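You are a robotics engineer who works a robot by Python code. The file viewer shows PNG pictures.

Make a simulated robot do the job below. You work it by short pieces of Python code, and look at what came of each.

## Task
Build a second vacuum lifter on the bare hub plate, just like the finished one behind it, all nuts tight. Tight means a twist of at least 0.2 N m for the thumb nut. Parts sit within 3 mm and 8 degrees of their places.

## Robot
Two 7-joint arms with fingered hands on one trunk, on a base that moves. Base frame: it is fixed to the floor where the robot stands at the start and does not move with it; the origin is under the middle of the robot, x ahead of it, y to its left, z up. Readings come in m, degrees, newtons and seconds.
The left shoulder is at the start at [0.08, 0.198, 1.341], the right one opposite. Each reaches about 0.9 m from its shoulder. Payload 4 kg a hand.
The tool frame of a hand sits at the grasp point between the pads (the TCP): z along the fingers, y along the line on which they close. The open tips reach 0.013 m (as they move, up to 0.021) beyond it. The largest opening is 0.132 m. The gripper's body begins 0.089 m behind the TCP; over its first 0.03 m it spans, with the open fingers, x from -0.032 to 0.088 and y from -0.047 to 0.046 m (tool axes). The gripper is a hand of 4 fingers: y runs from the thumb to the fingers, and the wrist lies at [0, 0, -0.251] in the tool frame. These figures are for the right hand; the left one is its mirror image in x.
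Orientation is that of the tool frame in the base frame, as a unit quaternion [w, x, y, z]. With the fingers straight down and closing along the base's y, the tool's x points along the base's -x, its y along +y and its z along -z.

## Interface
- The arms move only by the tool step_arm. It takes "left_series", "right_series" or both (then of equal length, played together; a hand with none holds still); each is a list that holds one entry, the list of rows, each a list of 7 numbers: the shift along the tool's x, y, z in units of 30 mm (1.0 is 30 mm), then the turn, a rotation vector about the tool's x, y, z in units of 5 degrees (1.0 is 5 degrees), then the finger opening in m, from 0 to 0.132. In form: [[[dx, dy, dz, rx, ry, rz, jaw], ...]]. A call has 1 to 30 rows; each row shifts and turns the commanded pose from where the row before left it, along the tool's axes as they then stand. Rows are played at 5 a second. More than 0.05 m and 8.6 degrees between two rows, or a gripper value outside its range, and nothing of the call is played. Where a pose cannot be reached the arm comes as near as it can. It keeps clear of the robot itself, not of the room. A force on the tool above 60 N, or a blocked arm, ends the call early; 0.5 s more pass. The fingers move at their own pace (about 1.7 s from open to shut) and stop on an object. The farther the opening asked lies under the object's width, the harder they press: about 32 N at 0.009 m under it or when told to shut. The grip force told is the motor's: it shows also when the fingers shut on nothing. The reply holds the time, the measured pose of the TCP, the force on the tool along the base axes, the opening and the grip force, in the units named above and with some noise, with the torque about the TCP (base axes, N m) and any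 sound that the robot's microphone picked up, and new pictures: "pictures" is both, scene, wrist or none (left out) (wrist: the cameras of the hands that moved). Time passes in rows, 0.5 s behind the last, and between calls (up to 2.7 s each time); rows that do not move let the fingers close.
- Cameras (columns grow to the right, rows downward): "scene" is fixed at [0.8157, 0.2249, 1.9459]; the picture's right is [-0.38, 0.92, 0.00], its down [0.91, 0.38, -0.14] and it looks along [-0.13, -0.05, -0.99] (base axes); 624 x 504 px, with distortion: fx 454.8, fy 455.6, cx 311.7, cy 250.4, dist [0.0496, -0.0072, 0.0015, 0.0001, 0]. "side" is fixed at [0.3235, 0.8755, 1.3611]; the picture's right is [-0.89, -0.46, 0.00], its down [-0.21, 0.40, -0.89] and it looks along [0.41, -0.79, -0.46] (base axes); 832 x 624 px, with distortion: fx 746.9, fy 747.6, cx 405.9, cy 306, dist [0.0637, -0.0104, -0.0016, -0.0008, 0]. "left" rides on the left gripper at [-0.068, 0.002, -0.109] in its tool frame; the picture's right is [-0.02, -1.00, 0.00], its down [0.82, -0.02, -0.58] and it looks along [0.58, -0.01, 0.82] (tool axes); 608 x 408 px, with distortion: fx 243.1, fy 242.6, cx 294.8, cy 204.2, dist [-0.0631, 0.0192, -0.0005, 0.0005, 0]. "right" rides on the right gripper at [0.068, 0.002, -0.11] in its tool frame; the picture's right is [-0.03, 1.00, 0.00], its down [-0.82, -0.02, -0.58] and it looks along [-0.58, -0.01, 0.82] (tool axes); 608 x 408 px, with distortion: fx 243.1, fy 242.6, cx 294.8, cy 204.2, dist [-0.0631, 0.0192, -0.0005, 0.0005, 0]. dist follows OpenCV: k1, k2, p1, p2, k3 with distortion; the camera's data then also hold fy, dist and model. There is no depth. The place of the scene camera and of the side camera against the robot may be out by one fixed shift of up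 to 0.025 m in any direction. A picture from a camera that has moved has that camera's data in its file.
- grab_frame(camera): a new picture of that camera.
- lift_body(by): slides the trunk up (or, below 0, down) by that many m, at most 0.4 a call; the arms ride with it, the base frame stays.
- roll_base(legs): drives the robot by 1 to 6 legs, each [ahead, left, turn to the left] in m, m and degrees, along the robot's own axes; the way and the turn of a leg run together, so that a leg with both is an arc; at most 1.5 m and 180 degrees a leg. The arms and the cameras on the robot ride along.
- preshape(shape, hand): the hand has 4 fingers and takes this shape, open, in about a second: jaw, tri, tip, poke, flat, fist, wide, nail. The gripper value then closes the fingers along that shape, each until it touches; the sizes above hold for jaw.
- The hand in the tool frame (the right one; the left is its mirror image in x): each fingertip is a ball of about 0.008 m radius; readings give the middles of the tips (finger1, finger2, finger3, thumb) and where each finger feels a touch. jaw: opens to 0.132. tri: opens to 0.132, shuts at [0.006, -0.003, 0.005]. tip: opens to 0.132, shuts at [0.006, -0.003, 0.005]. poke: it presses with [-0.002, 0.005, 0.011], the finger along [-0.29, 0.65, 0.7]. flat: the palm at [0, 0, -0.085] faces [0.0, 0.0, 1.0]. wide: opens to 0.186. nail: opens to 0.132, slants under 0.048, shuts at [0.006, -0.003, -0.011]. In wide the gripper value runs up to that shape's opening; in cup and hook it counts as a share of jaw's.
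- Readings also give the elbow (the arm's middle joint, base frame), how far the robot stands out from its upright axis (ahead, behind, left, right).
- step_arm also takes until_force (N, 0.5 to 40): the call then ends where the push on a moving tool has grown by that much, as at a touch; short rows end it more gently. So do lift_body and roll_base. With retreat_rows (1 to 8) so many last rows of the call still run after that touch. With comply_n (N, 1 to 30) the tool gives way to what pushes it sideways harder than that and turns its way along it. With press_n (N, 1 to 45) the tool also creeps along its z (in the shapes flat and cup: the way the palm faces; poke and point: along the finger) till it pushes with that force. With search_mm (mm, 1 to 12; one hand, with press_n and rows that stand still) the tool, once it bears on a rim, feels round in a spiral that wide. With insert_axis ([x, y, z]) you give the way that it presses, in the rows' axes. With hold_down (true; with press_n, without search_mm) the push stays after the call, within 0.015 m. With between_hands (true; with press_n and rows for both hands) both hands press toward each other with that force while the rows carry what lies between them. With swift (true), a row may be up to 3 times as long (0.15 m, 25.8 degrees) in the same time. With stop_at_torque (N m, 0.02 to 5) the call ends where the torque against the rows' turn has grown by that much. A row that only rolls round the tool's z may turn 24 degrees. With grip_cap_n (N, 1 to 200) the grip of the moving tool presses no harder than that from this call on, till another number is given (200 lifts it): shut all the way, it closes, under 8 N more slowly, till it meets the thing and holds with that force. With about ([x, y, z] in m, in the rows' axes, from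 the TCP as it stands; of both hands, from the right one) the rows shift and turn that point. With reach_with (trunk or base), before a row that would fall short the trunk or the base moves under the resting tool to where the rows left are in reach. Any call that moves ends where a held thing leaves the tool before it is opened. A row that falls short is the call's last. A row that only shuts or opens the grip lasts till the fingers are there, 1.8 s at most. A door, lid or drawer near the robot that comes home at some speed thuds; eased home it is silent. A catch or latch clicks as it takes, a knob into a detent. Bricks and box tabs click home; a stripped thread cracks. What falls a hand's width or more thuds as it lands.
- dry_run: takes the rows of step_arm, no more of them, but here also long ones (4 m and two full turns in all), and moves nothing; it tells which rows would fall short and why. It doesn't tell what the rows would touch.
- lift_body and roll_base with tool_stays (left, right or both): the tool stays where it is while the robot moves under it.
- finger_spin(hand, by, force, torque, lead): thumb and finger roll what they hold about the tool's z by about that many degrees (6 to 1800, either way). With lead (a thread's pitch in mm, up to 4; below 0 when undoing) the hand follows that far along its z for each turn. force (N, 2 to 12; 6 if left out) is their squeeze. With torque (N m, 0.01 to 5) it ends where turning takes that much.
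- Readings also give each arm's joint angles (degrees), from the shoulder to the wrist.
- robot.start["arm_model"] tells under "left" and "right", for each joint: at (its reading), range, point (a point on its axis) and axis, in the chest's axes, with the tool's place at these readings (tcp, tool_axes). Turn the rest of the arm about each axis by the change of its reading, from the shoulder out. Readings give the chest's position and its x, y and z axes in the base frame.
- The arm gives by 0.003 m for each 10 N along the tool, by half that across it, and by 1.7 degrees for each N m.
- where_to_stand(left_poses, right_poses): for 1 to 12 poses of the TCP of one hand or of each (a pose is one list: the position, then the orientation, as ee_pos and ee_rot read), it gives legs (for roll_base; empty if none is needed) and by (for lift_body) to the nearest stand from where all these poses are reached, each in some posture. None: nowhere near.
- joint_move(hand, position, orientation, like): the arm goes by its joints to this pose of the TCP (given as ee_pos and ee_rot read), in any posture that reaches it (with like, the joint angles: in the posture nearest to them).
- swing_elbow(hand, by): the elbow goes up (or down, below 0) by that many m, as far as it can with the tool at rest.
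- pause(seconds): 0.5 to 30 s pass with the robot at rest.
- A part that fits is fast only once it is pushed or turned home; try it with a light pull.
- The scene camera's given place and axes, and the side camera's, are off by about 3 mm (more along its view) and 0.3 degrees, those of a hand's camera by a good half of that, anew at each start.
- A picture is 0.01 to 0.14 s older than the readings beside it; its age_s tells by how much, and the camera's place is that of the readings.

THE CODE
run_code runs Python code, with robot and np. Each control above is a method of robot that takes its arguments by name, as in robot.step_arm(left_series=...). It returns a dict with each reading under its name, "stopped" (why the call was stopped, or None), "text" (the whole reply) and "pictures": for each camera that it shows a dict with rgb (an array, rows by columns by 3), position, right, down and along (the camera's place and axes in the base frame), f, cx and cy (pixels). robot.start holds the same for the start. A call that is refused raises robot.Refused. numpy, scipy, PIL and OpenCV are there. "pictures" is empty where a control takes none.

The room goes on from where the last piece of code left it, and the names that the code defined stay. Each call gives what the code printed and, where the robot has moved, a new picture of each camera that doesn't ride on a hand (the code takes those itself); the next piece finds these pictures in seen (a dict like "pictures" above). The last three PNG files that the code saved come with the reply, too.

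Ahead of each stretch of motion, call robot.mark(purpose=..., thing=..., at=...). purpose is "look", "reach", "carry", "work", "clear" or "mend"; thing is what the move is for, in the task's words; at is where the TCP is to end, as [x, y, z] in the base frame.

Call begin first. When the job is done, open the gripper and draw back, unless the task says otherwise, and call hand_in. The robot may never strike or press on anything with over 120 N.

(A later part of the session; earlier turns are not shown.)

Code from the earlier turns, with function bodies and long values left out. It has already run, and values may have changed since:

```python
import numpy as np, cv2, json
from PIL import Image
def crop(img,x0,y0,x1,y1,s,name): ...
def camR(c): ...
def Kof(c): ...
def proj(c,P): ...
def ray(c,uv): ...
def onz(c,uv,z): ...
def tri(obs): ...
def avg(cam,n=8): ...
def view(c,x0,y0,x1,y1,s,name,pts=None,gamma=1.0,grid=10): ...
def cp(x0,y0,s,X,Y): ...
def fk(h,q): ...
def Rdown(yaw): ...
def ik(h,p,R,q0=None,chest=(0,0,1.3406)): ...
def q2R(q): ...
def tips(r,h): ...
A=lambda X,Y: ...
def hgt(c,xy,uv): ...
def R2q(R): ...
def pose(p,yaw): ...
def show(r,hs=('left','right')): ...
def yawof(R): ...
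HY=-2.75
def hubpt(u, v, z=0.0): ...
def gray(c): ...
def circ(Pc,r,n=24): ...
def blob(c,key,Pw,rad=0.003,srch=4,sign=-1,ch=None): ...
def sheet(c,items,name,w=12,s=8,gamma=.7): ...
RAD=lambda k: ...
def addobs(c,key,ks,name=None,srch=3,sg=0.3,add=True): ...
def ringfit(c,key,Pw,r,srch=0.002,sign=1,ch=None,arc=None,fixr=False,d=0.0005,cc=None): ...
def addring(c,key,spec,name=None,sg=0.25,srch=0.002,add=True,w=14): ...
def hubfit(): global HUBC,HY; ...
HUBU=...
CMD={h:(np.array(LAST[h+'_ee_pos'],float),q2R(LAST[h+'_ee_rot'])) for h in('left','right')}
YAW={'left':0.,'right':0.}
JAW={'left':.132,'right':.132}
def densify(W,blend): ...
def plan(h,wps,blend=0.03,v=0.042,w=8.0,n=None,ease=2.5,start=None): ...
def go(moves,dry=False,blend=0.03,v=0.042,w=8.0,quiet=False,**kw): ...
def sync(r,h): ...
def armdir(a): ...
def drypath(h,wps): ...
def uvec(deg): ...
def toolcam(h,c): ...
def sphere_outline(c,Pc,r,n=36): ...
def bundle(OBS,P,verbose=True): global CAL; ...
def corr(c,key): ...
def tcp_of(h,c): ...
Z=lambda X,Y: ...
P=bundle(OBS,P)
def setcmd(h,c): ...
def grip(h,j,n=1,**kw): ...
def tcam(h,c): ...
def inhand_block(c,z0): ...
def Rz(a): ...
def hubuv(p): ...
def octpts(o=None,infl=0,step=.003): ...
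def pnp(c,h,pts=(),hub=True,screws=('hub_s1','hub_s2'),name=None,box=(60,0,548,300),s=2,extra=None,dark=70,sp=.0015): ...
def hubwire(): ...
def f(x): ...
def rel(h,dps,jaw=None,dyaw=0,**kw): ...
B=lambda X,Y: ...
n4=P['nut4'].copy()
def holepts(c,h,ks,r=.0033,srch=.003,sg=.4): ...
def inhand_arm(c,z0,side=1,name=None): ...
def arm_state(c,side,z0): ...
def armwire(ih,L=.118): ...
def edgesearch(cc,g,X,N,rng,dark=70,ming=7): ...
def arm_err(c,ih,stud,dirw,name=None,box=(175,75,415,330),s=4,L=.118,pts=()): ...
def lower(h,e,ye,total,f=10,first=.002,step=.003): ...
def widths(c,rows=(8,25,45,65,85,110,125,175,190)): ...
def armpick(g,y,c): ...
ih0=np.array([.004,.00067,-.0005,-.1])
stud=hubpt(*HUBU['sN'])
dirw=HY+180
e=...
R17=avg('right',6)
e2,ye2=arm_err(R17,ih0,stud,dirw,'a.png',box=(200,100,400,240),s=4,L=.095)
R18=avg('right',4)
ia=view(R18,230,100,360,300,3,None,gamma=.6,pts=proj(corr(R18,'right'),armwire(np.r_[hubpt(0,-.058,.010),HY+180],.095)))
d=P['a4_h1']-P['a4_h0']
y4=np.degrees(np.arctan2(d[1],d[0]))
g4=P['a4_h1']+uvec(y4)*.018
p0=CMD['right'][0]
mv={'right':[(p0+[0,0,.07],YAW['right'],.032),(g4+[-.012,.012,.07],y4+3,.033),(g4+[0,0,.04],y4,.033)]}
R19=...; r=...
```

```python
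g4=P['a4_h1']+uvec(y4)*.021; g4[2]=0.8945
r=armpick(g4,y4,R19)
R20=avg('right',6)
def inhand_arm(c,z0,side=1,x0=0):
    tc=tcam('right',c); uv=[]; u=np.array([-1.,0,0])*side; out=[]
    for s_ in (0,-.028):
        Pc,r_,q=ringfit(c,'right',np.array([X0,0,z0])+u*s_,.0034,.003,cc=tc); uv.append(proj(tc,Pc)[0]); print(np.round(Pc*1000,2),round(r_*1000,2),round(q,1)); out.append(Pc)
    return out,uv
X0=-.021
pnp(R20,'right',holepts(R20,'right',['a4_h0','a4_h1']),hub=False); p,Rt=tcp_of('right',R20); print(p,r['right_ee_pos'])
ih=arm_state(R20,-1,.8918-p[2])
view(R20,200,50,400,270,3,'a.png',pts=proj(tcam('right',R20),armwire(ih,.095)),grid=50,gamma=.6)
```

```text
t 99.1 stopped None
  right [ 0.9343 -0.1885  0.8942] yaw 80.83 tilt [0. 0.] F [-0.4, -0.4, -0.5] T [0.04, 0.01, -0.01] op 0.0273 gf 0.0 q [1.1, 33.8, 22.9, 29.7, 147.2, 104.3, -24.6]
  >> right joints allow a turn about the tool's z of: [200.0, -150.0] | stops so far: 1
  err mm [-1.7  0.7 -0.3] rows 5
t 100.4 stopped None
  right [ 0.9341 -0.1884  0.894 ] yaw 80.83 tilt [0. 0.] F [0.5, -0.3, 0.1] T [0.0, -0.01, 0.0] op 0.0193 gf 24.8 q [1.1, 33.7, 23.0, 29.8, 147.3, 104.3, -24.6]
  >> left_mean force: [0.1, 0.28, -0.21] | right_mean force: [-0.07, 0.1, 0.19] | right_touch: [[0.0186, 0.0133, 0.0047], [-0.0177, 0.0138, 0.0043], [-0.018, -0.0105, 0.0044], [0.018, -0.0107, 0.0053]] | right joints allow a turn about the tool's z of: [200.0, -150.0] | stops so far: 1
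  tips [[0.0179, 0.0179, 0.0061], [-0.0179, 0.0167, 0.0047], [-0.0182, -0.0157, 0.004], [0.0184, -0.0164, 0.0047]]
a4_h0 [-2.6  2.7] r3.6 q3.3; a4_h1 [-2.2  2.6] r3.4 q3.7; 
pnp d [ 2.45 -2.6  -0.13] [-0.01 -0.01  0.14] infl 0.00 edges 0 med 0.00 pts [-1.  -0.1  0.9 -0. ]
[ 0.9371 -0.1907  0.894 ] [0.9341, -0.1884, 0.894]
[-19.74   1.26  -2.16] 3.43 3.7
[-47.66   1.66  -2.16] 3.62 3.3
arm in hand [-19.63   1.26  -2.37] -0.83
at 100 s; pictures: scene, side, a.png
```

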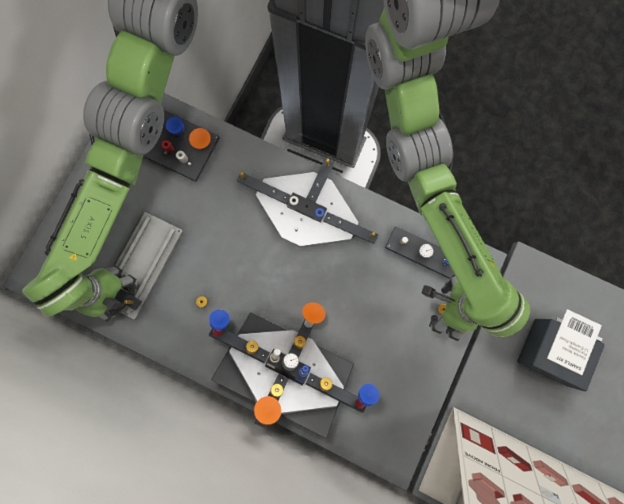

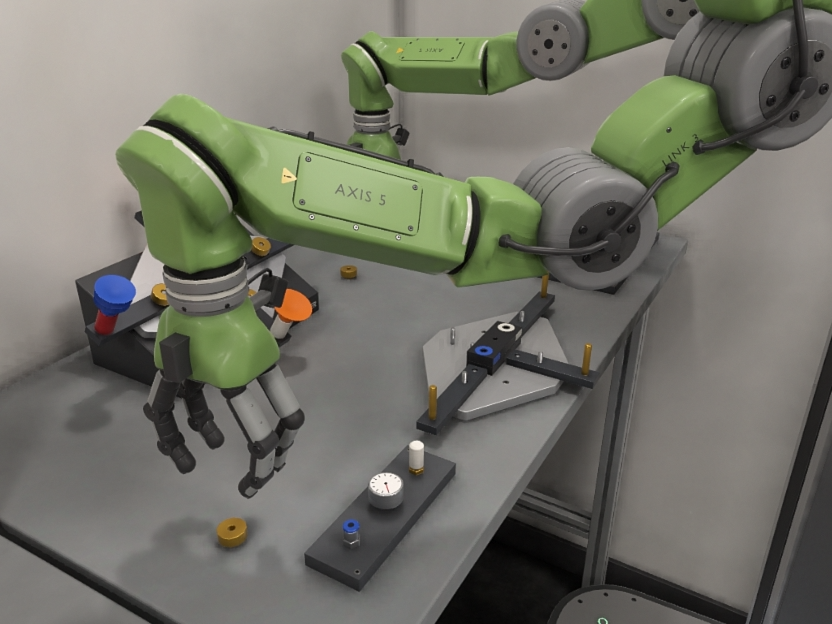

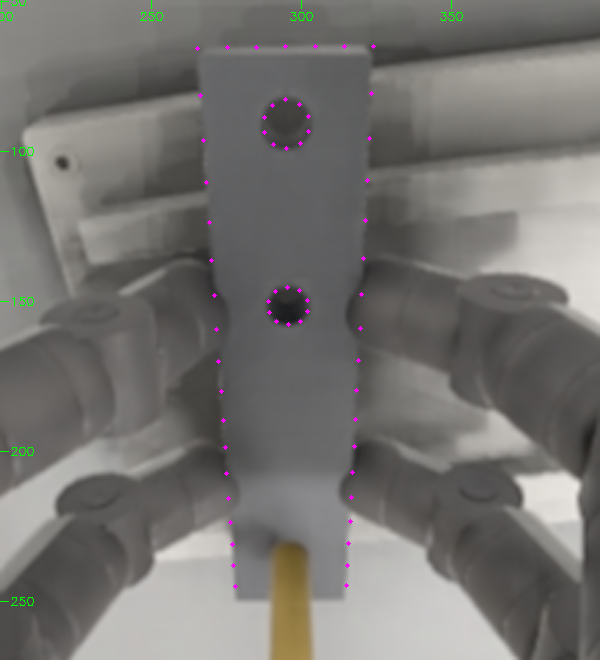

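```python
setcmd('right',R20); CMD['right']=(CMD['right'][0],Rdown(YAW['right']))
ih0=np.array([-.0197,.0013,-.0023,-.55])
stud=hubpt(*HUBU['sF']); dirw=HY; yt=dirw-ih0[3]
ta=stud+[0,0,.010]-Rz(yt)@ih0[:3]; p0=CMD['right'][0]
mv={'right':[(p0+[0,0,.05],YAW['right'],.012),([.76,-.04,.955],35,.012),(ta+[0,0,.065],yt,.012),(ta+[0,0,.026],yt,.012)]}
r=go(mv,dry=True,blend=.03,v=.035,w=8.3)
if 'every row' in r['text']:
    robot.mark(purpose='carry',thing='second short arm',at=[float(x) for x in ta])
    r=go(mv,blend=.03,v=.035,w=8.3)
    R21=avg('right',6); e,ye=arm_err(R21,ih0,stud,dirw,'a.png',box=(60,0,540,300),s=2,L=.095)
```

```text
17 rows: every row is in reach
right fingertips at the last pose, as now bent (base frame): [[0.645, 0.139, 0.907], [0.681, 0.136, 0.907], [0.68, 0.103, 0.908], [0.644, 0.105, 0.907]]
t 104.1 stopped None
  right [0.6609 0.1201 0.9133] yaw -2.06 tilt [ 0.34 -0.01] F [-0.3, -0.3, -0.5] T [-0.01, 0.02, 0.03] op 0.0193 gf 24.8 q [-46.4, -2.6, 32.3, 76.6, 129.6, 134.7, 88.2]
  >> right_touch: [[0.0179, 0.0134, 0.0045], [-0.0179, 0.0128, 0.005], [-0.0177, -0.0113, 0.0041], [0.0178, -0.0113, 0.0047]] | right joints allow a turn about the tool's z of: [90.0, -270.0] | stops so far: 1
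  err mm [-4.   3.5  0.7] rows 17
pnp d [-0.36  0.36  0.96] [-0.02  0.    0.09] infl -0.29 edges 57 med 0.04 pts [ 0.3 -0.3]
tcp [0.6612 0.1183 0.9149] tilt [0.1324 0.013 ] hole top - stud base mm [-3.74  1.6  38.33] yaw err 0.18
at 104 s; pictures: scene, side, a.png
```

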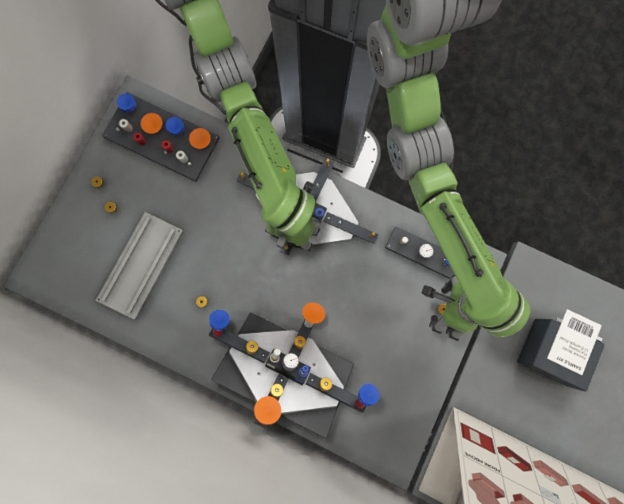

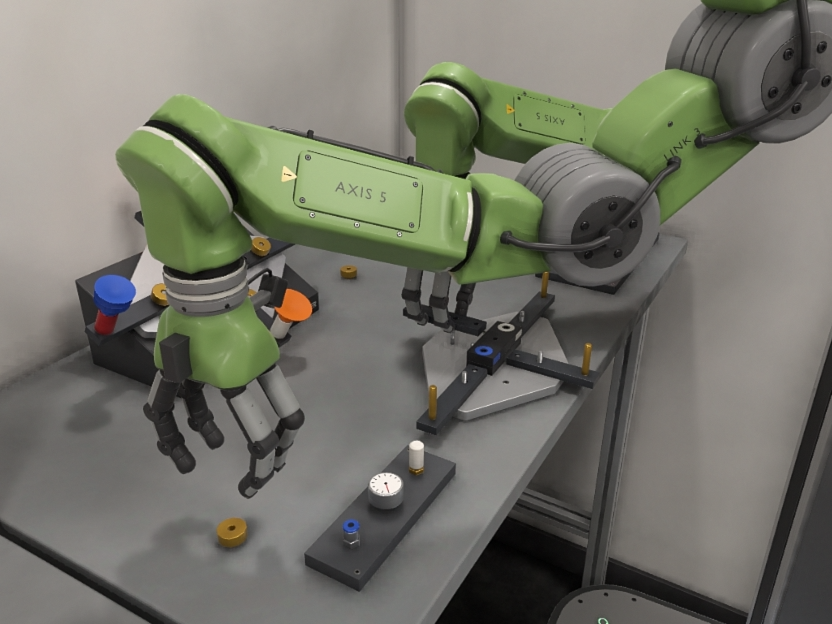

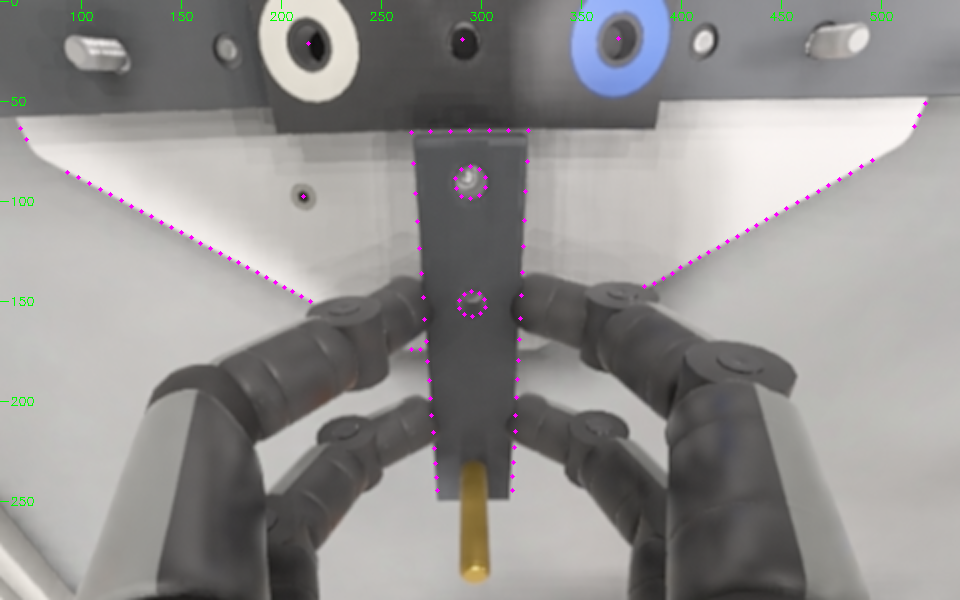

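```python
r=rel('right',[[-e[0]*.55,-e[1]*.55,-.002],[-e[0]*.35,-e[1]*.35,-.0022]])
R21=avg('right',4); e,ye=arm_err(R21,ih0,stud,dirw)
if np.linalg.norm(e[:2])<.0015:
    r=lower('right',e*.9,0.,e[2]-.0215,f=4,first=.001)
    R22=avg('right',6); e2,ye2=arm_err(R22,ih0,stud,dirw,'a.png',box=(200,50,400,190),s=4,L=.095)
```

```text
t 105.0 stopped None
  right [0.6653 0.118  0.9089] yaw -1.95 tilt [ 0.23 -0.12] F [0.1, 0.1, -1.4] T [-0.01, -0.01, -0.01] op 0.0193 gf 25.1 q [-45.8, -2.1, 31.4, 76.3, 130.6, 133.3, 88.5]
  >> right_touch: [[0.0174, 0.013, 0.0053], [-0.0187, 0.0133, 0.0051], [-0.0185, -0.0113, 0.0057], [0.0182, -0.0116, 0.0042]] | right joints allow a turn about the tool's z of: [80.0, -270.0] | stops so far: 1
pnp d [-0.08 -1.03  1.12] [-0.08  0.    0.15] infl -0.28 edges 57 med 0.04 pts [ 0.3 -0.3]
tcp [0.665  0.1172 0.9097] tilt [0.2102 0.1614] hole top - stud base mm [ 0.09  0.47 33.04] yaw err 0.28
t 107.0 stopped None
  right [0.6659 0.118  0.8977] yaw -2.29 tilt [ 0.11 -0.12] F [-0.4, 0.6, -1.0] T [-0.03, 0.02, -0.01] op 0.0198 gf 24.8 q [-45.7, -1.3, 29.3, 75.8, 132.6, 130.4, 90.6]
  >> right_touch: [[0.018, 0.0128, 0.0051], [-0.0178, 0.0123, 0.0054], [-0.0179, -0.0111, 0.005], [0.0186, -0.0111, 0.0036]] | right joints allow a turn about the tool's z of: [80.0, -270.0] | stops so far: 1
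  went down mm 11.2
pnp d [ 0.19 -1.43  1.12] [-0.04 -0.01  0.15] infl -0.24 edges 55 med 0.04 pts [ 0.2 -0.2]
tcp [0.6655 0.1167 0.8975] tilt [0.1537 0.0186] hole top - stud base mm [ 0.54  0.06 20.9 ] yaw err 0.00
at 107 s; pictures: scene, side, a.png
```

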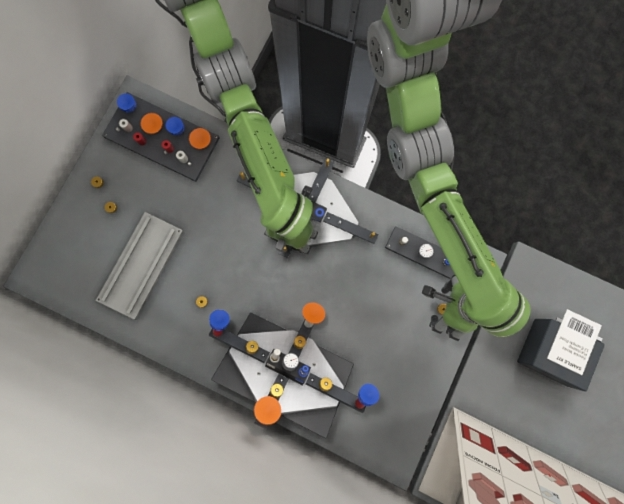

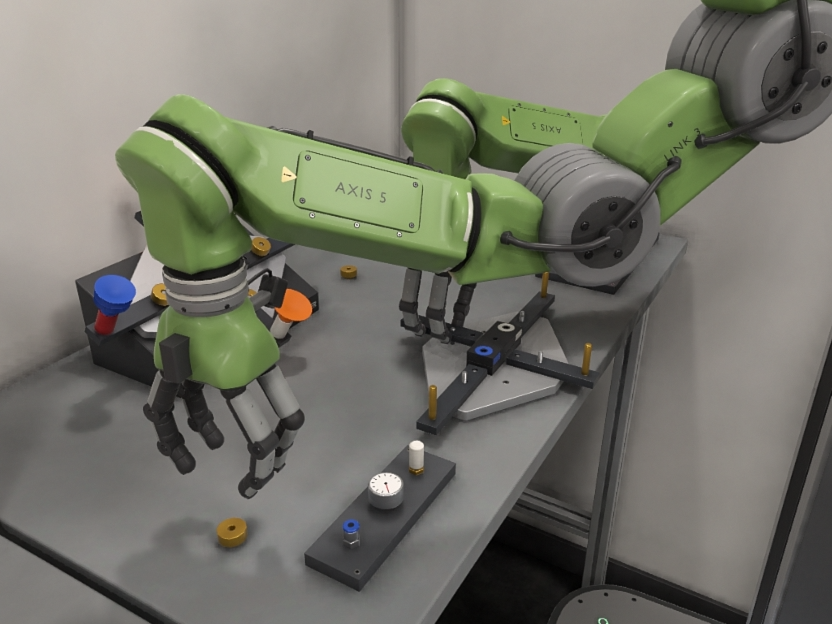

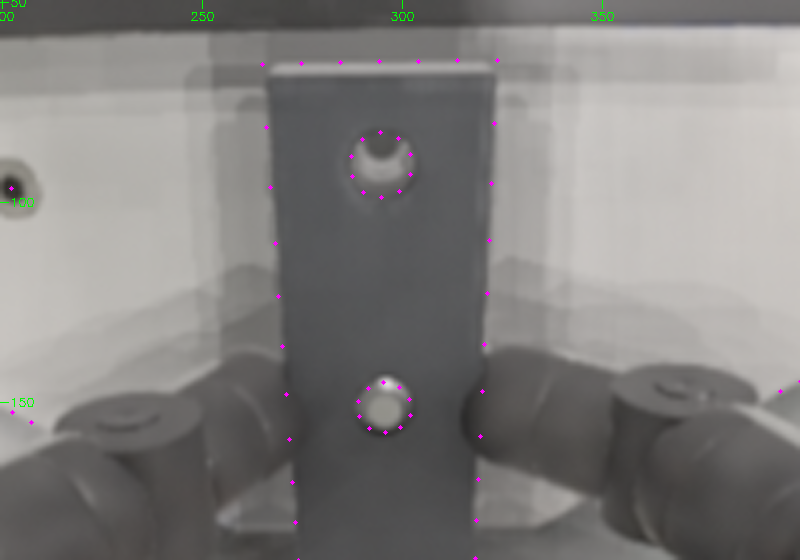

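```python
r=lower('right',np.array([.00045,0,0]),0.,e2[2]-.013,f=6,first=.0008,step=.0025)
R22=avg('right',4); e2,ye2=arm_err(R22,ih0,stud,dirw)
if e2[2]<.0155:
    robot.mark(purpose='clear',thing='second short arm',at=[float(x) for x in CMD['right'][0]])
    r=grip('right',0.032)
    R23=avg('right',4); pnp(R23,'right')
    view(R23,200,50,400,270,3,'a.png',gamma=.6,pts=proj(corr(R23,'right'),armwire(np.r_[hubpt(0,.058,.010),HY],.095)))
SDn=avg('side',6); SCn=avg('scene',6)
view(SDn,140,180,420,500,3,'b.png',gamma=.8)
```

```text
t 108.4 stopped None
  right [0.6655 0.1196 0.8901] yaw -2.18 tilt [-0.   -0.11] F [-1.5, -1.7, -0.8] T [-0.03, 0.07, 0.07] op 0.0198 gf 24.9 q [-45.8, -0.7, 28.1, 75.3, 133.7, 128.7, 91.7]
  >> right_touch: [[0.0181, 0.013, 0.0051], [-0.0184, 0.0128, 0.0053], [-0.0181, -0.0111, 0.0039], [0.0185, -0.0114, 0.0042]] | right joints allow a turn about the tool's z of: [80.0, -270.0] | stops so far: 1
  went down mm 7.6
pnp d [-0.58 -0.45  2.22] [-0.06  0.01  0.08] infl -0.33 edges 54 med 0.03 pts [ 0.3 -0.3]
tcp [0.6653 0.1173 0.8907] tilt [0.0628 0.0471] hole top - stud base mm [ 0.39  0.71 14.12] yaw err 0.02
t 109.6 stopped None
  right [0.6659 0.1193 0.8896] yaw -2.29 tilt [ 0.23 -0.  ] F [0.0, 1.0, 0.0] T [0.0, -0.01, 0.0] op 0.0318 gf 0.0 q [-45.8, -0.8, 28.0, 75.4, 133.8, 128.5, 91.9]
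  >> left_mean force: [-0.08, 0.01, -0.02] | right_mean force: [-0.43, -0.5, -0.19] | right joints allow a turn about the tool's z of: [80.0, -270.0] | stops so far: 1
  tips [[0.0172, 0.0236, 0.0053], [-0.0181, 0.0227, 0.0045], [-0.0178, -0.0238, 0.0048], [0.0176, -0.0243, 0.0054]]
pnp d [ 0.81 -1.45  0.75] [-0.09 -0.01  0.24] infl -0.27 edges 52 med 0.03 pts [ 0.4 -0.2]
at 110 s; pictures: scene, side, a.png, b.png
```

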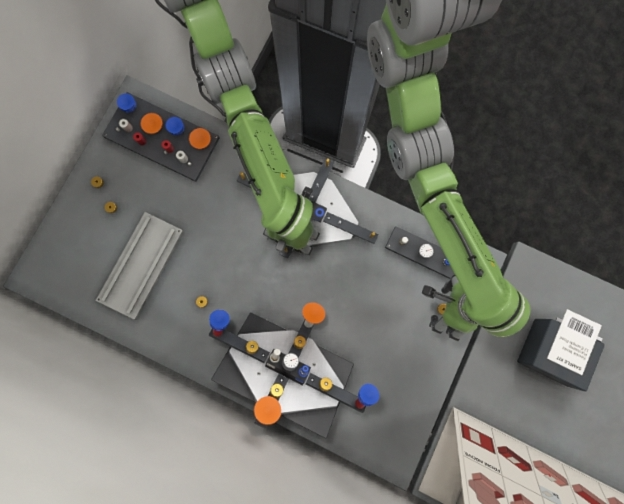

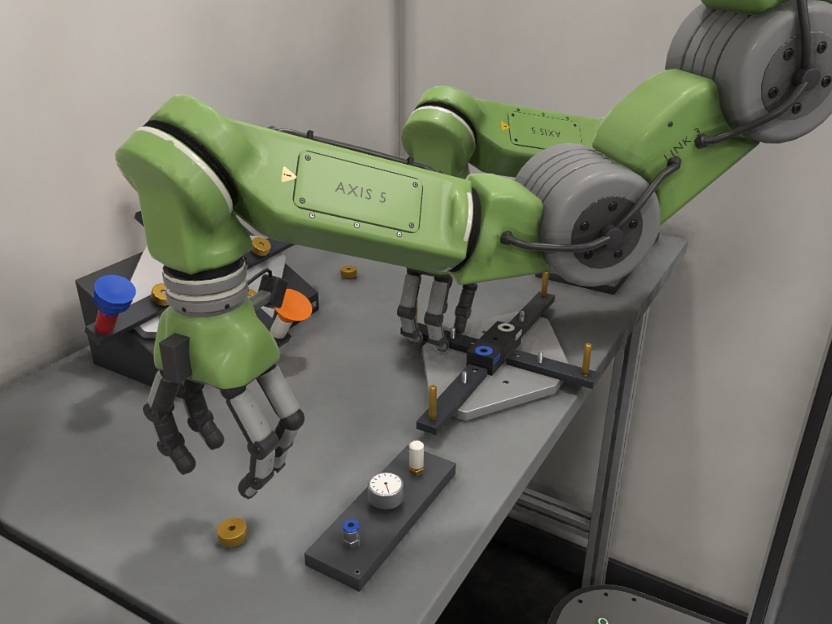

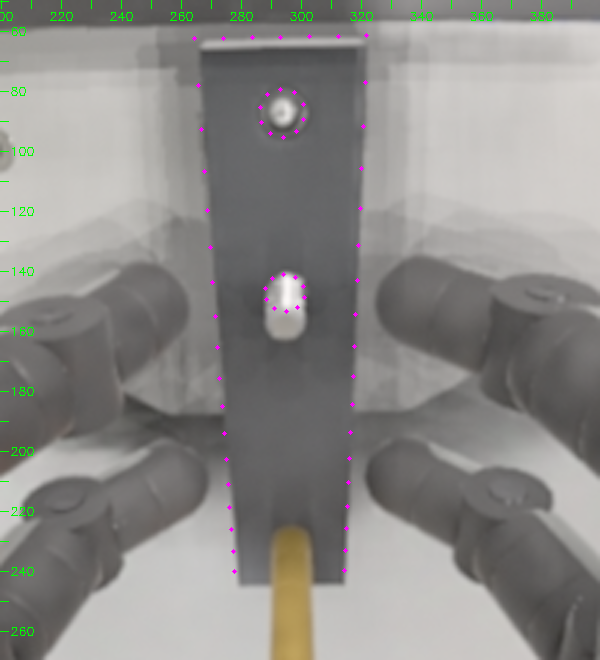

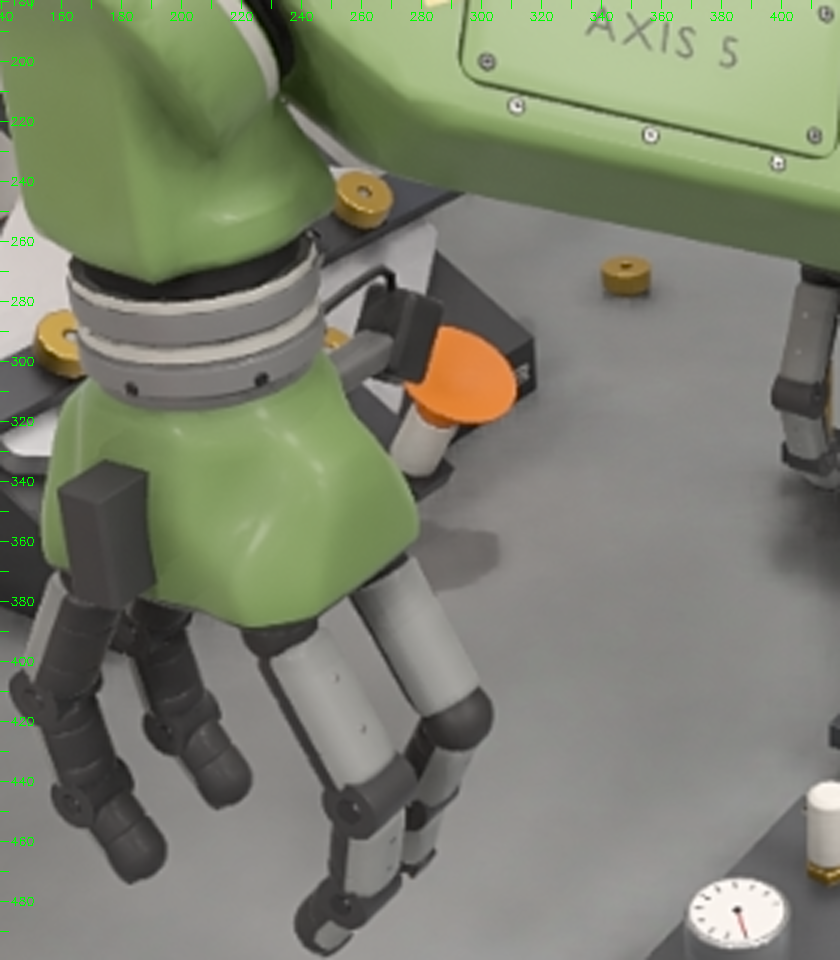

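```python
robot.mark(purpose='reach',thing='thumb nut',at=[float(x) for x in P['nut4']])
r=robot.preshape(shape='tip',hand='left'); show(r,['left']); print(r['left_fingertips']); JAW['left']=.132
L7=avg('left',4); view(L7,0,0,608,408,2,'a.png',pts=proj(corr(L7,'left'),[P[k] for k in('nut4','fit','gauge','ft_s')]),grid=50,gamma=.7)
```

```text
t 110.5 stopped None
  left [0.6854 0.4919 0.9431] yaw -90.00 tilt [-0.24  0.08] F [-0.4, 0.8, -0.3] T [0.03, 0.0, 0.0] op 0.1264 gf 0.0 q [41.7, -7.7, 46.6, 69.2, 52.8, -138.5, 11.1]
  >> stops so far: 1
[[-0.0177, 0.0733, 0.0063], [0.0179, 0.0735, 0.0062], [0.0177, -0.0729, 0.0058], [-0.0187, -0.0736, 0.0052]]
at 111 s; pictures: scene, side, a.png
```

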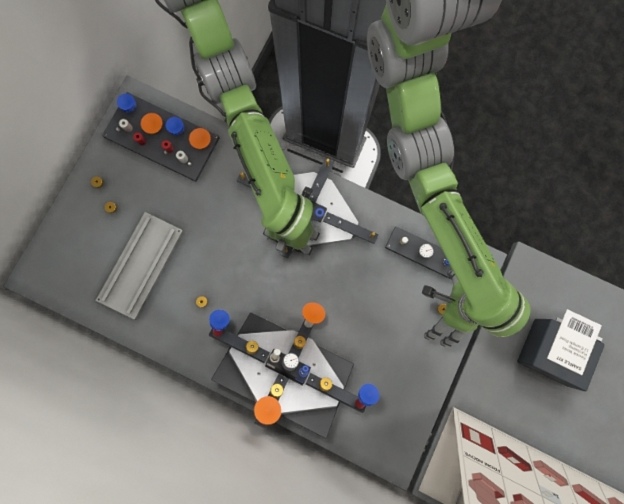

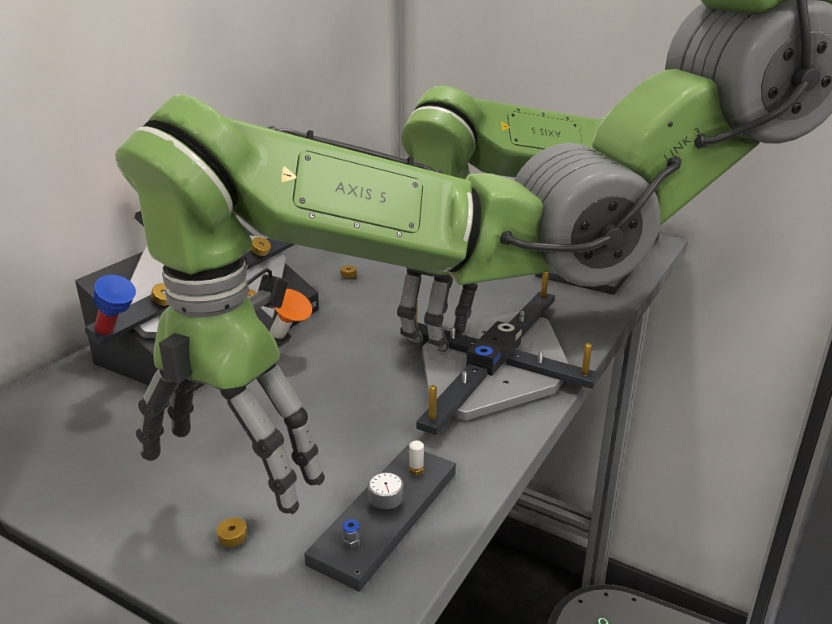

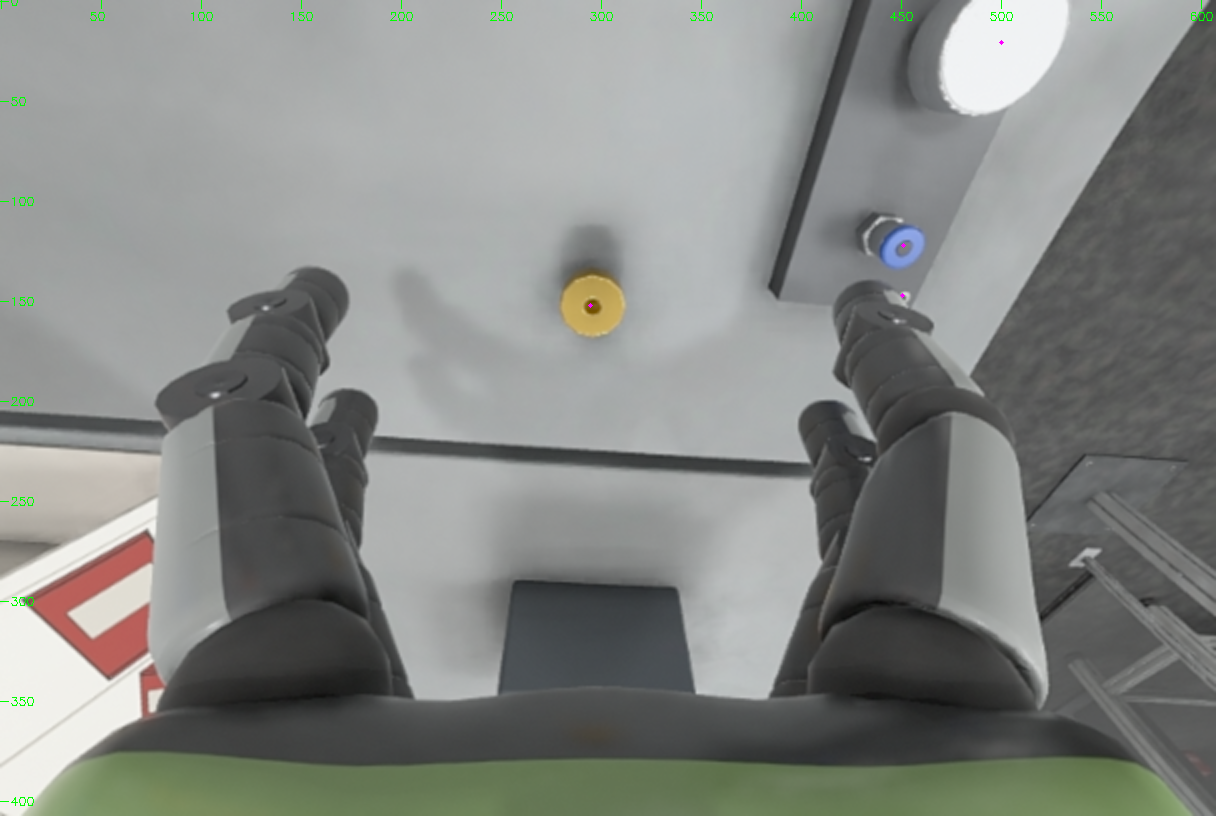

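```python
def nutpts(c,h,k,r=.013):
    Pc,rr,q=ringfit(c,h,P[k],.003,.003); print(k,np.round((Pc-P[k])[:2]*1000,1),round(rr*1000,2),round(q,1)); 
    Pc2,rr2,q2=ringfit(c,h,P[k],r,.003,sign=-1,ch=(1,0,-1)); print('  outer',np.round((Pc2-P[k])[:2]*1000,1),round(rr2*1000,2),round(q2,1)); return Pc,Pc2
Pc,Pc2=nutpts(L7,'left','nut4')
pnp(L7,'left',[(P['nut4'],proj(corr(L7,'left'),Pc)[0],.4)]+holepts(L7,'left',['fit'],r=.0027),hub=False)
setcmd('left',L7); CMD['left']=(CMD['left'][0],Rdown(YAW['left'])); setcmd('right',R23)
p0=CMD['right'][0]; n3=P['nut3'].copy()
mv={'left':[(n4+[0,0,.04],-90,.05),(n4+[0,0,.028],-90,.04)],'right':[(p0+[0,0,.065],YAW['right'],.034),([.80,-.06,.955],80,.06),(n3+[0,-.065,.07],110,.06)]}
r=go(mv,dry=True,blend=.03)
if 'every row' in r['text']:
    robot.mark(purpose='reach',thing='thumb nuts',at=[float(x) for x in n4])
    r=go(mv,blend=.03); print(r['left_fingertips'])
    L8=avg('left',4); view(L8,100,50,500,330,2,'a.png',pts=proj(corr(L8,'left'),[P[k] for k in('nut4','fit','gauge','ft_s')]),grid=50,gamma=.7)
```

```text
nut4 [-0.8  0.7] 3.3 5.8
  outer [-0.8  0.6] 12.77 4.7
fit [-0.7  0.8] r2.9 q5.0; 
pnp d [ 0.73 -0.73  0.17] [-0.01 -0.01  0.03] infl 0.00 edges 0 med 0.00 pts [-0.2  0.1  0.1 -0.1]
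18 rows: every row is in reach
left fingertips at the last pose, as now bent (base frame): [[0.757, 0.484, 0.896], [0.757, 0.52, 0.896], [0.611, 0.52, 0.896], [0.61, 0.483, 0.896]]
right fingertips at the last pose, as now bent (base frame): [[0.865, -0.107, 0.937], [0.853, -0.073, 0.937], [0.898, -0.057, 0.937], [0.91, -0.091, 0.937]]
t 115.1 stopped None
  left [0.6841 0.5028 0.9028] yaw -90.00 tilt [-0.24  0.08] F [0.0, 0.4, 0.3] T [-0.04, 0.01, -0.01] op 0.0398 gf 0.1 q [42.9, -4.4, 39.4, 68.6, 47.1, -130.2, 4.1]
  right [ 0.8822 -0.0837  0.9429] yaw 109.70 tilt [-0.29 -0.22] F [0.0, -0.6, 0.1] T [-0.03, 0.02, 0.06] op 0.0595 gf 0.0 q [-10.7, 15.1, 43.6, 40.0, 137.4, 122.6, -51.5]
  >> left joints allow a turn about the tool's z of: [180.0, -180.0] | right joints allow a turn about the tool's z of: [230.0, -130.0] | stops so far: 1
  err mm [-0.1  0.9  1.1] rows 18
  err mm [-0.  -0.8 -0.4] rows 18
[[-0.0183, 0.0273, 0.0046], [0.018, 0.0282, 0.0047], [0.0182, -0.0278, 0.0048], [-0.019, -0.0288, 0.0055]]
at 115 s; pictures: scene, side, a.png
```

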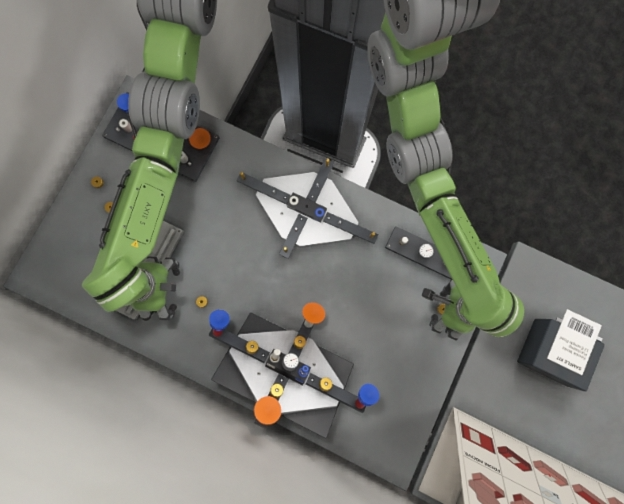

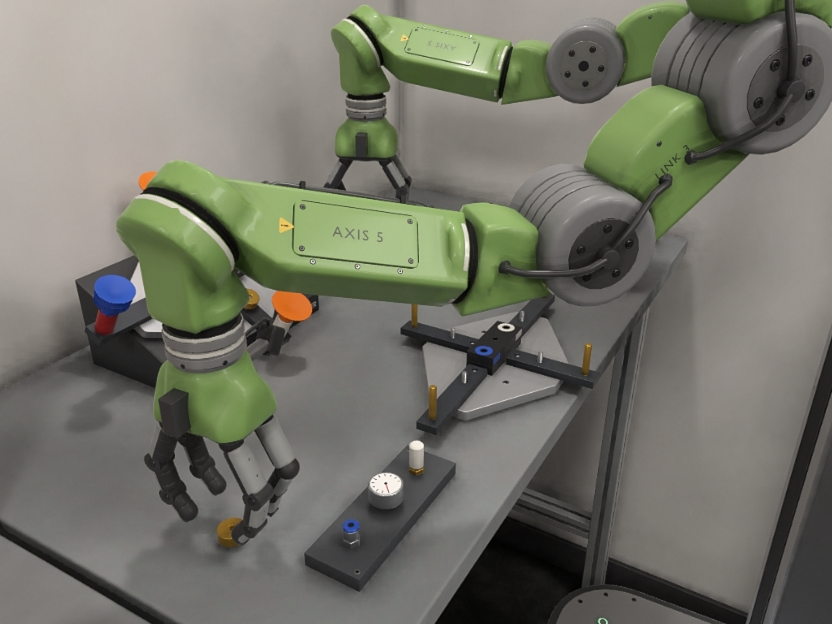

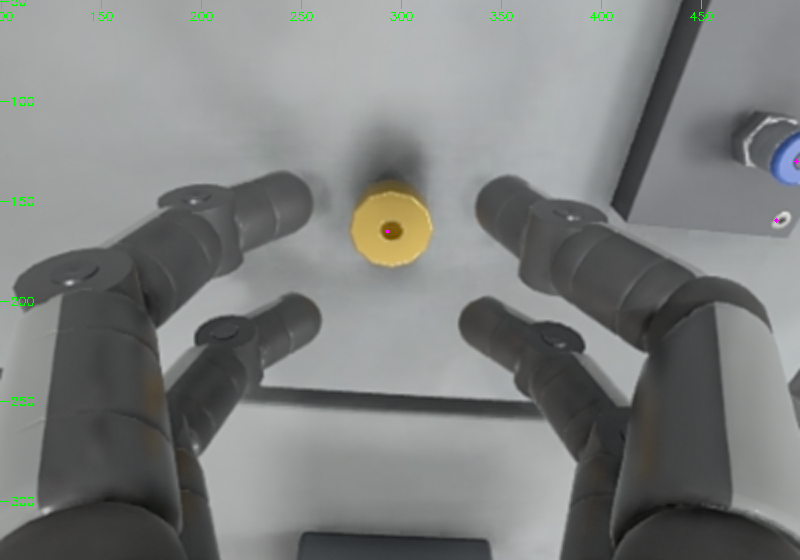

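```python
Pc,Pc2=nutpts(L8,'left','nut4')
pnp(L8,'left',[(P['nut4'],proj(corr(L8,'left'),(Pc+Pc2)/2)[0],.3)],hub=False); setcmd('left',L8); CMD['left']=(CMD['left'][0],Rdown(YAW['left'])); print(CMD['left'][0])
r=go({'left':[(n4+[0,0,.007],-90,.024)]},v=.015)
r=rel('left',[[0,0,-.002]]*4,until_force=2)
L9=avg('left',4)
r=grip('left',0.0)
L10=avg('left',6)
Image.fromarray(np.vstack([view(L9,130,110,460,260,3,None,gamma=.7,grid=50),view(L10,130,110,460,260,3,None,gamma=.7,grid=50)])).save('a.png')
```

```text
nut4 [-1.2 -0.2] 3.36 6.0
  outer [-1.1 -0.4] 12.85 5.2
pnp d [1.07 0.25 0.11] [ 0.   -0.01 -0.04] infl 0.00 edges 0 med 0.00 pts [-0.1  0. ]
[0.6842 0.5012 0.9028]
t 116.4 stopped None
  left [0.6842 0.5031 0.8793] yaw -90.00 tilt [-0.24  0.08] F [0.9, 0.6, 0.5] T [0.01, -0.02, 0.0] op 0.0235 gf 0.0 q [43.0, -3.1, 35.8, 67.6, 43.7, -124.8, 0.8]
  >> left joints allow a turn about the tool's z of: [170.0, -180.0] | stops so far: 1
  err mm [-0.   1.2 -1.4] rows 4
t 117.8 stopped stopped in row 4 (left hand): the force on the tool changed by as much as was asked; the commanded pose now lies on the row's line, as far along as the tool got
  left [0.6847 0.5035 0.874 ] yaw -90.00 tilt [-0.24 -0.08] F [0.1, 0.5, 0.3] T [-0.03, 0.0, -0.04] op 0.0243 gf 0.1 q [43.0, -2.7, 35.0, 67.1, 43.0, -123.6, 0.0]
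  >> left_touch: [[-0.0171, 0.0189, 0.0141], -, -, -] | left joints allow a turn about the tool's z of: [170.0, -180.0] | stops so far: 1 | stopped in row 4 (left hand): the force on the tool changed by as much as was asked; the commanded pose now lies on the row's line, as far along as the tool got
t 118.8 stopped None
  left [0.6839 0.503  0.8739] yaw -90.00 tilt [-0.24  0.08] F [-0.2, 0.9, 0.3] T [-0.02, -0.03, 0.01] op 0.0061 gf 0.1 q [43.0, -2.9, 35.1, 67.3, 43.0, -123.7, 0.0]
  >> left_mean force: [-0.05, 0.16, 0.58] | left_touch: [-, -, -, [-0.0159, -0.0111, 0.0136]] | right_mean force: [-0.04, 0.12, -0.05] | left joints allow a turn about the tool's z of: [170.0, -180.0] | stops so far: 1
  tips [[-0.0178, 0.0112, 0.005], [0.0183, 0.0123, 0.0055], [0.0183, -0.0117, 0.005], [-0.019, -0.0093, 0.0044]]
at 119 s; pictures: scene, side, a.png
```

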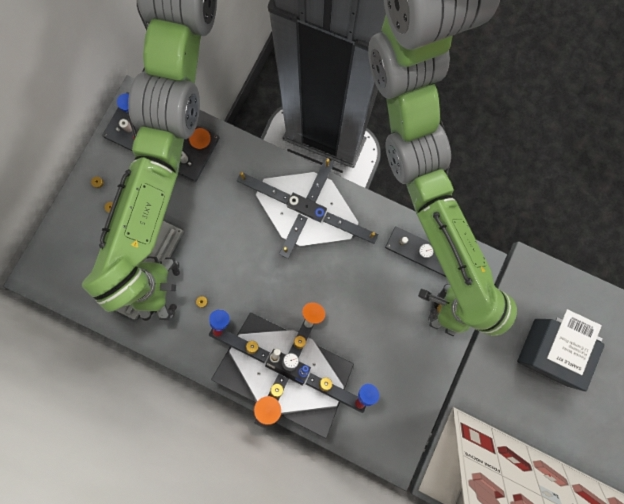

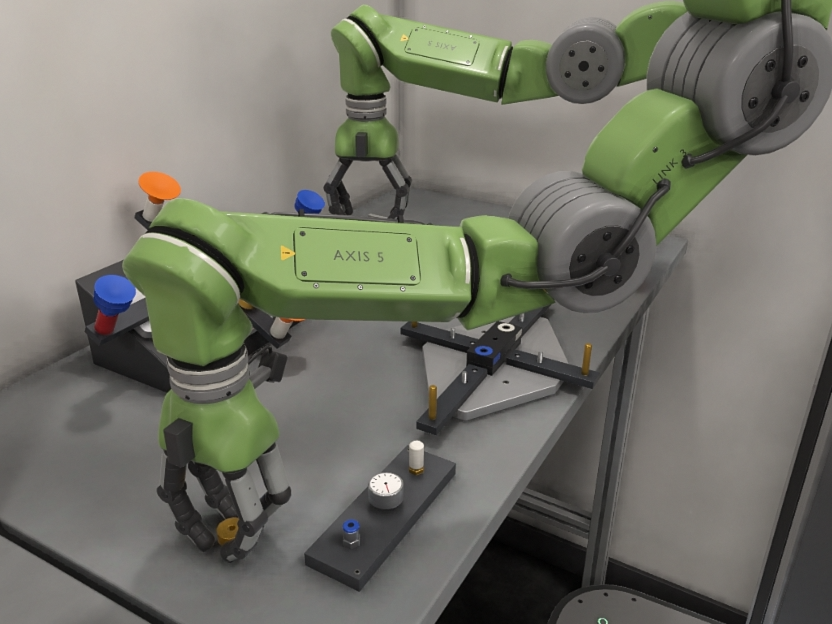

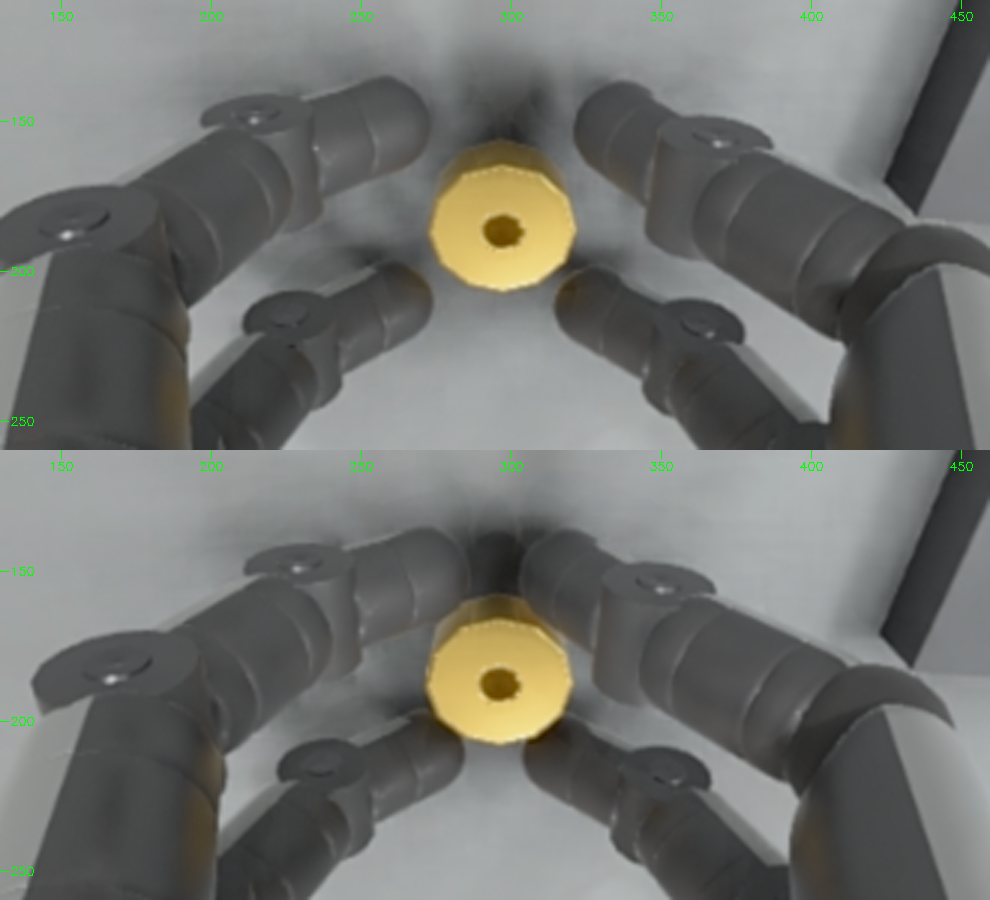

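```python
r=grip('left',0.0,n=3)
L10=avg('left',6); view(L10,200,110,400,240,5,'a.png',gamma=.7,grid=50)
```

```text
t 119.8 stopped None
  left [0.6839 0.5029 0.8735] yaw -90.00 tilt [-0.24 -0.08] F [-0.8, -0.3, 0.7] T [0.03, 0.05, 0.02] op 0.0002 gf 28.8 q [43.0, -2.9, 35.1, 67.3, 43.0, -123.6, 0.0]
  >> left_mean force: [0.08, -0.09, 0.93] | right_mean force: [-0.03, 0.28, 0.28] | left joints allow a turn about the tool's z of: [170.0, -180.0] | stops so far: 1
  tips [[-0.0182, 0.0044, 0.0039], [0.0181, 0.0029, 0.0033], [0.0178, -0.0035, 0.0037], [-0.0189, -0.0022, 0.0049]]
at 120 s; pictures: scene, side, a.png
```

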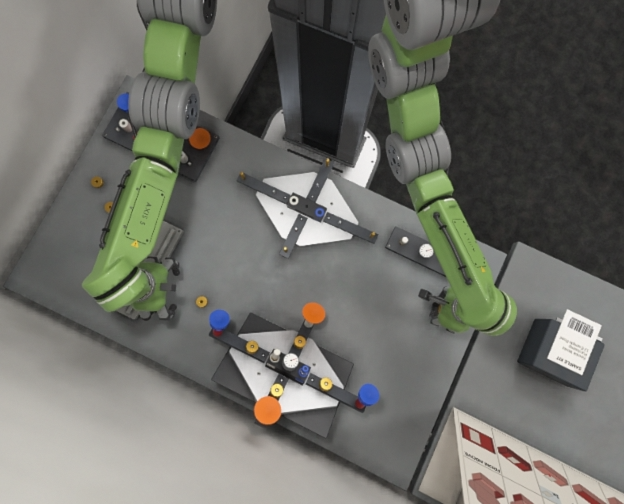

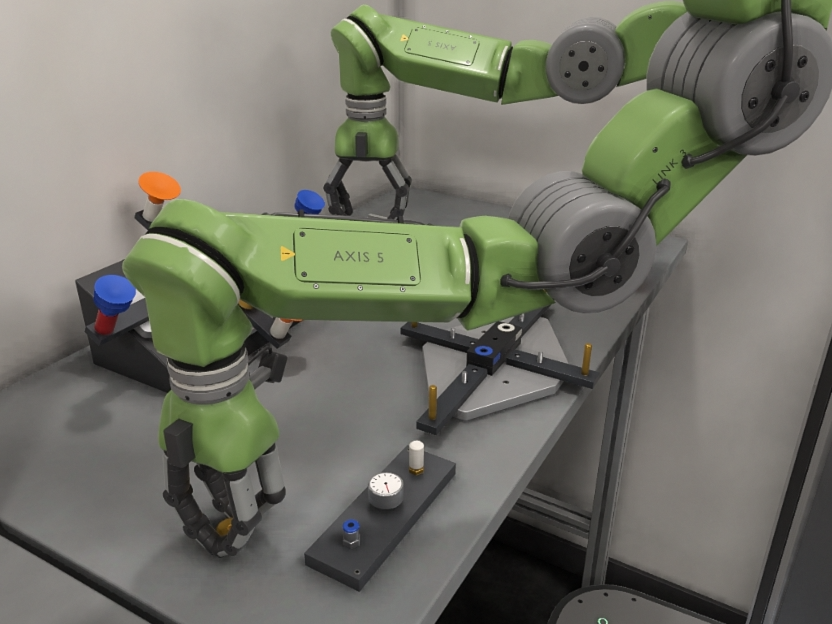

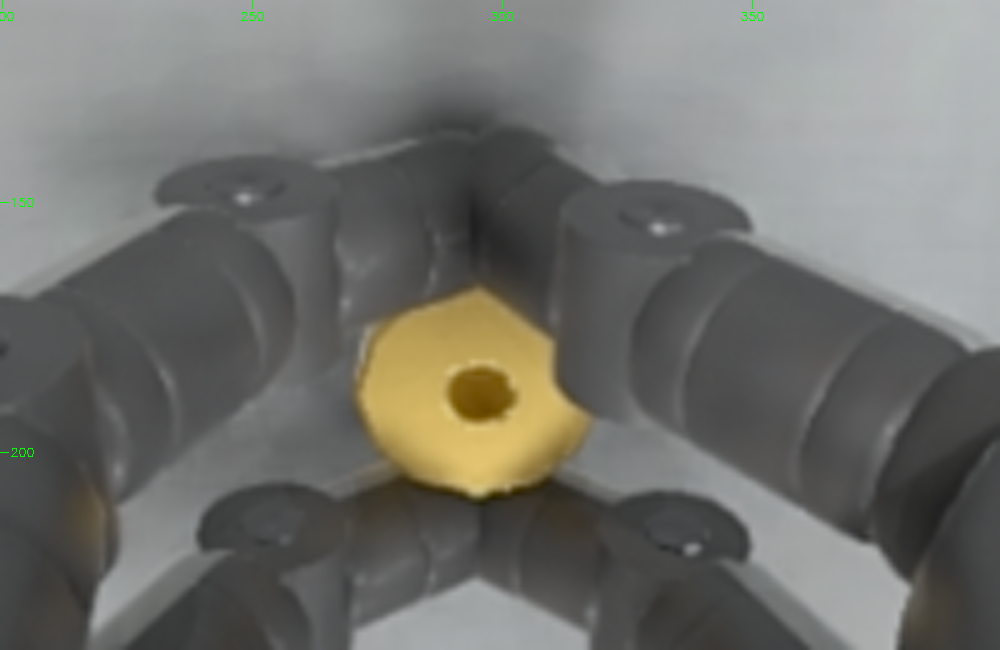

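```python
robot.mark(purpose='mend',thing='thumb nut',at=[float(x) for x in n4+[0,.018,.002]])
r=grip('left',0.030)
r=rel('left',[[0,.003,.001],[0,.006,0],[0,.006,0],[0,.003,-.0005]])
L11=avg('left',4); tc=tcam('left',L11)
for z in(-.001,-.003):
    print(ringfit(L11,'left',np.array([.018,0,z]),.0033,.004,cc=tc)); print(ringfit(L11,'left',np.array([.018,0,z]),.0128,.004,sign=-1,ch=(1,0,-1),cc=tc))
view(L11,200,90,400,240,4,'a.png',gamma=.7,grid=50)
```

```text
t 121.0 stopped None
  left [0.684 0.503 0.874] yaw -90.00 tilt [-0.24  0.08] F [0.9, -0.1, 0.5] T [0.0, -0.02, 0.03] op 0.0306 gf 0.2 q [43.0, -2.9, 35.1, 67.3, 43.0, -123.6, 0.0]
  >> left_mean force: [0.01, -0.06, 0.22] | right_mean force: [-0.02, 0.1, -0.11] | left joints allow a turn about the tool's z of: [170.0, -180.0] | stops so far: 1
  tips [[-0.0177, 0.024, 0.005], [0.0185, 0.0228, 0.0052], [0.0179, -0.0236, 0.005], [-0.0192, -0.0229, 0.0046]]
t 122.1 stopped None
  left [0.6844 0.5222 0.8748] yaw -90.00 tilt [-0.24 -0.08] F [-0.3, 0.9, 1.1] T [-0.01, -0.03, 0.02] op 0.0308 gf 0.1 q [44.7, 0.2, 33.9, 64.8, 42.5, -122.8, -2.2]
  >> left joints allow a turn about the tool's z of: [170.0, -180.0] | stops so far: 1
(array([ 0.0176, -0.0013, -0.001 ]), np.float64(0.0034185968721365434), np.float64(6.044480800628662))
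(array([ 0.0177, -0.0012, -0.001 ]), np.float64(0.012651137837399441), np.float64(5.474968433380127))
(array([ 0.0167, -0.0013, -0.003 ]), np.float64(0.003481480398659048), np.float64(6.016069412231445))
(array([ 0.0168, -0.0013, -0.003 ]), np.float64(0.012872611623169737), np.float64(5.42481803894043))
at 122 s; pictures: scene, side, a.png
```

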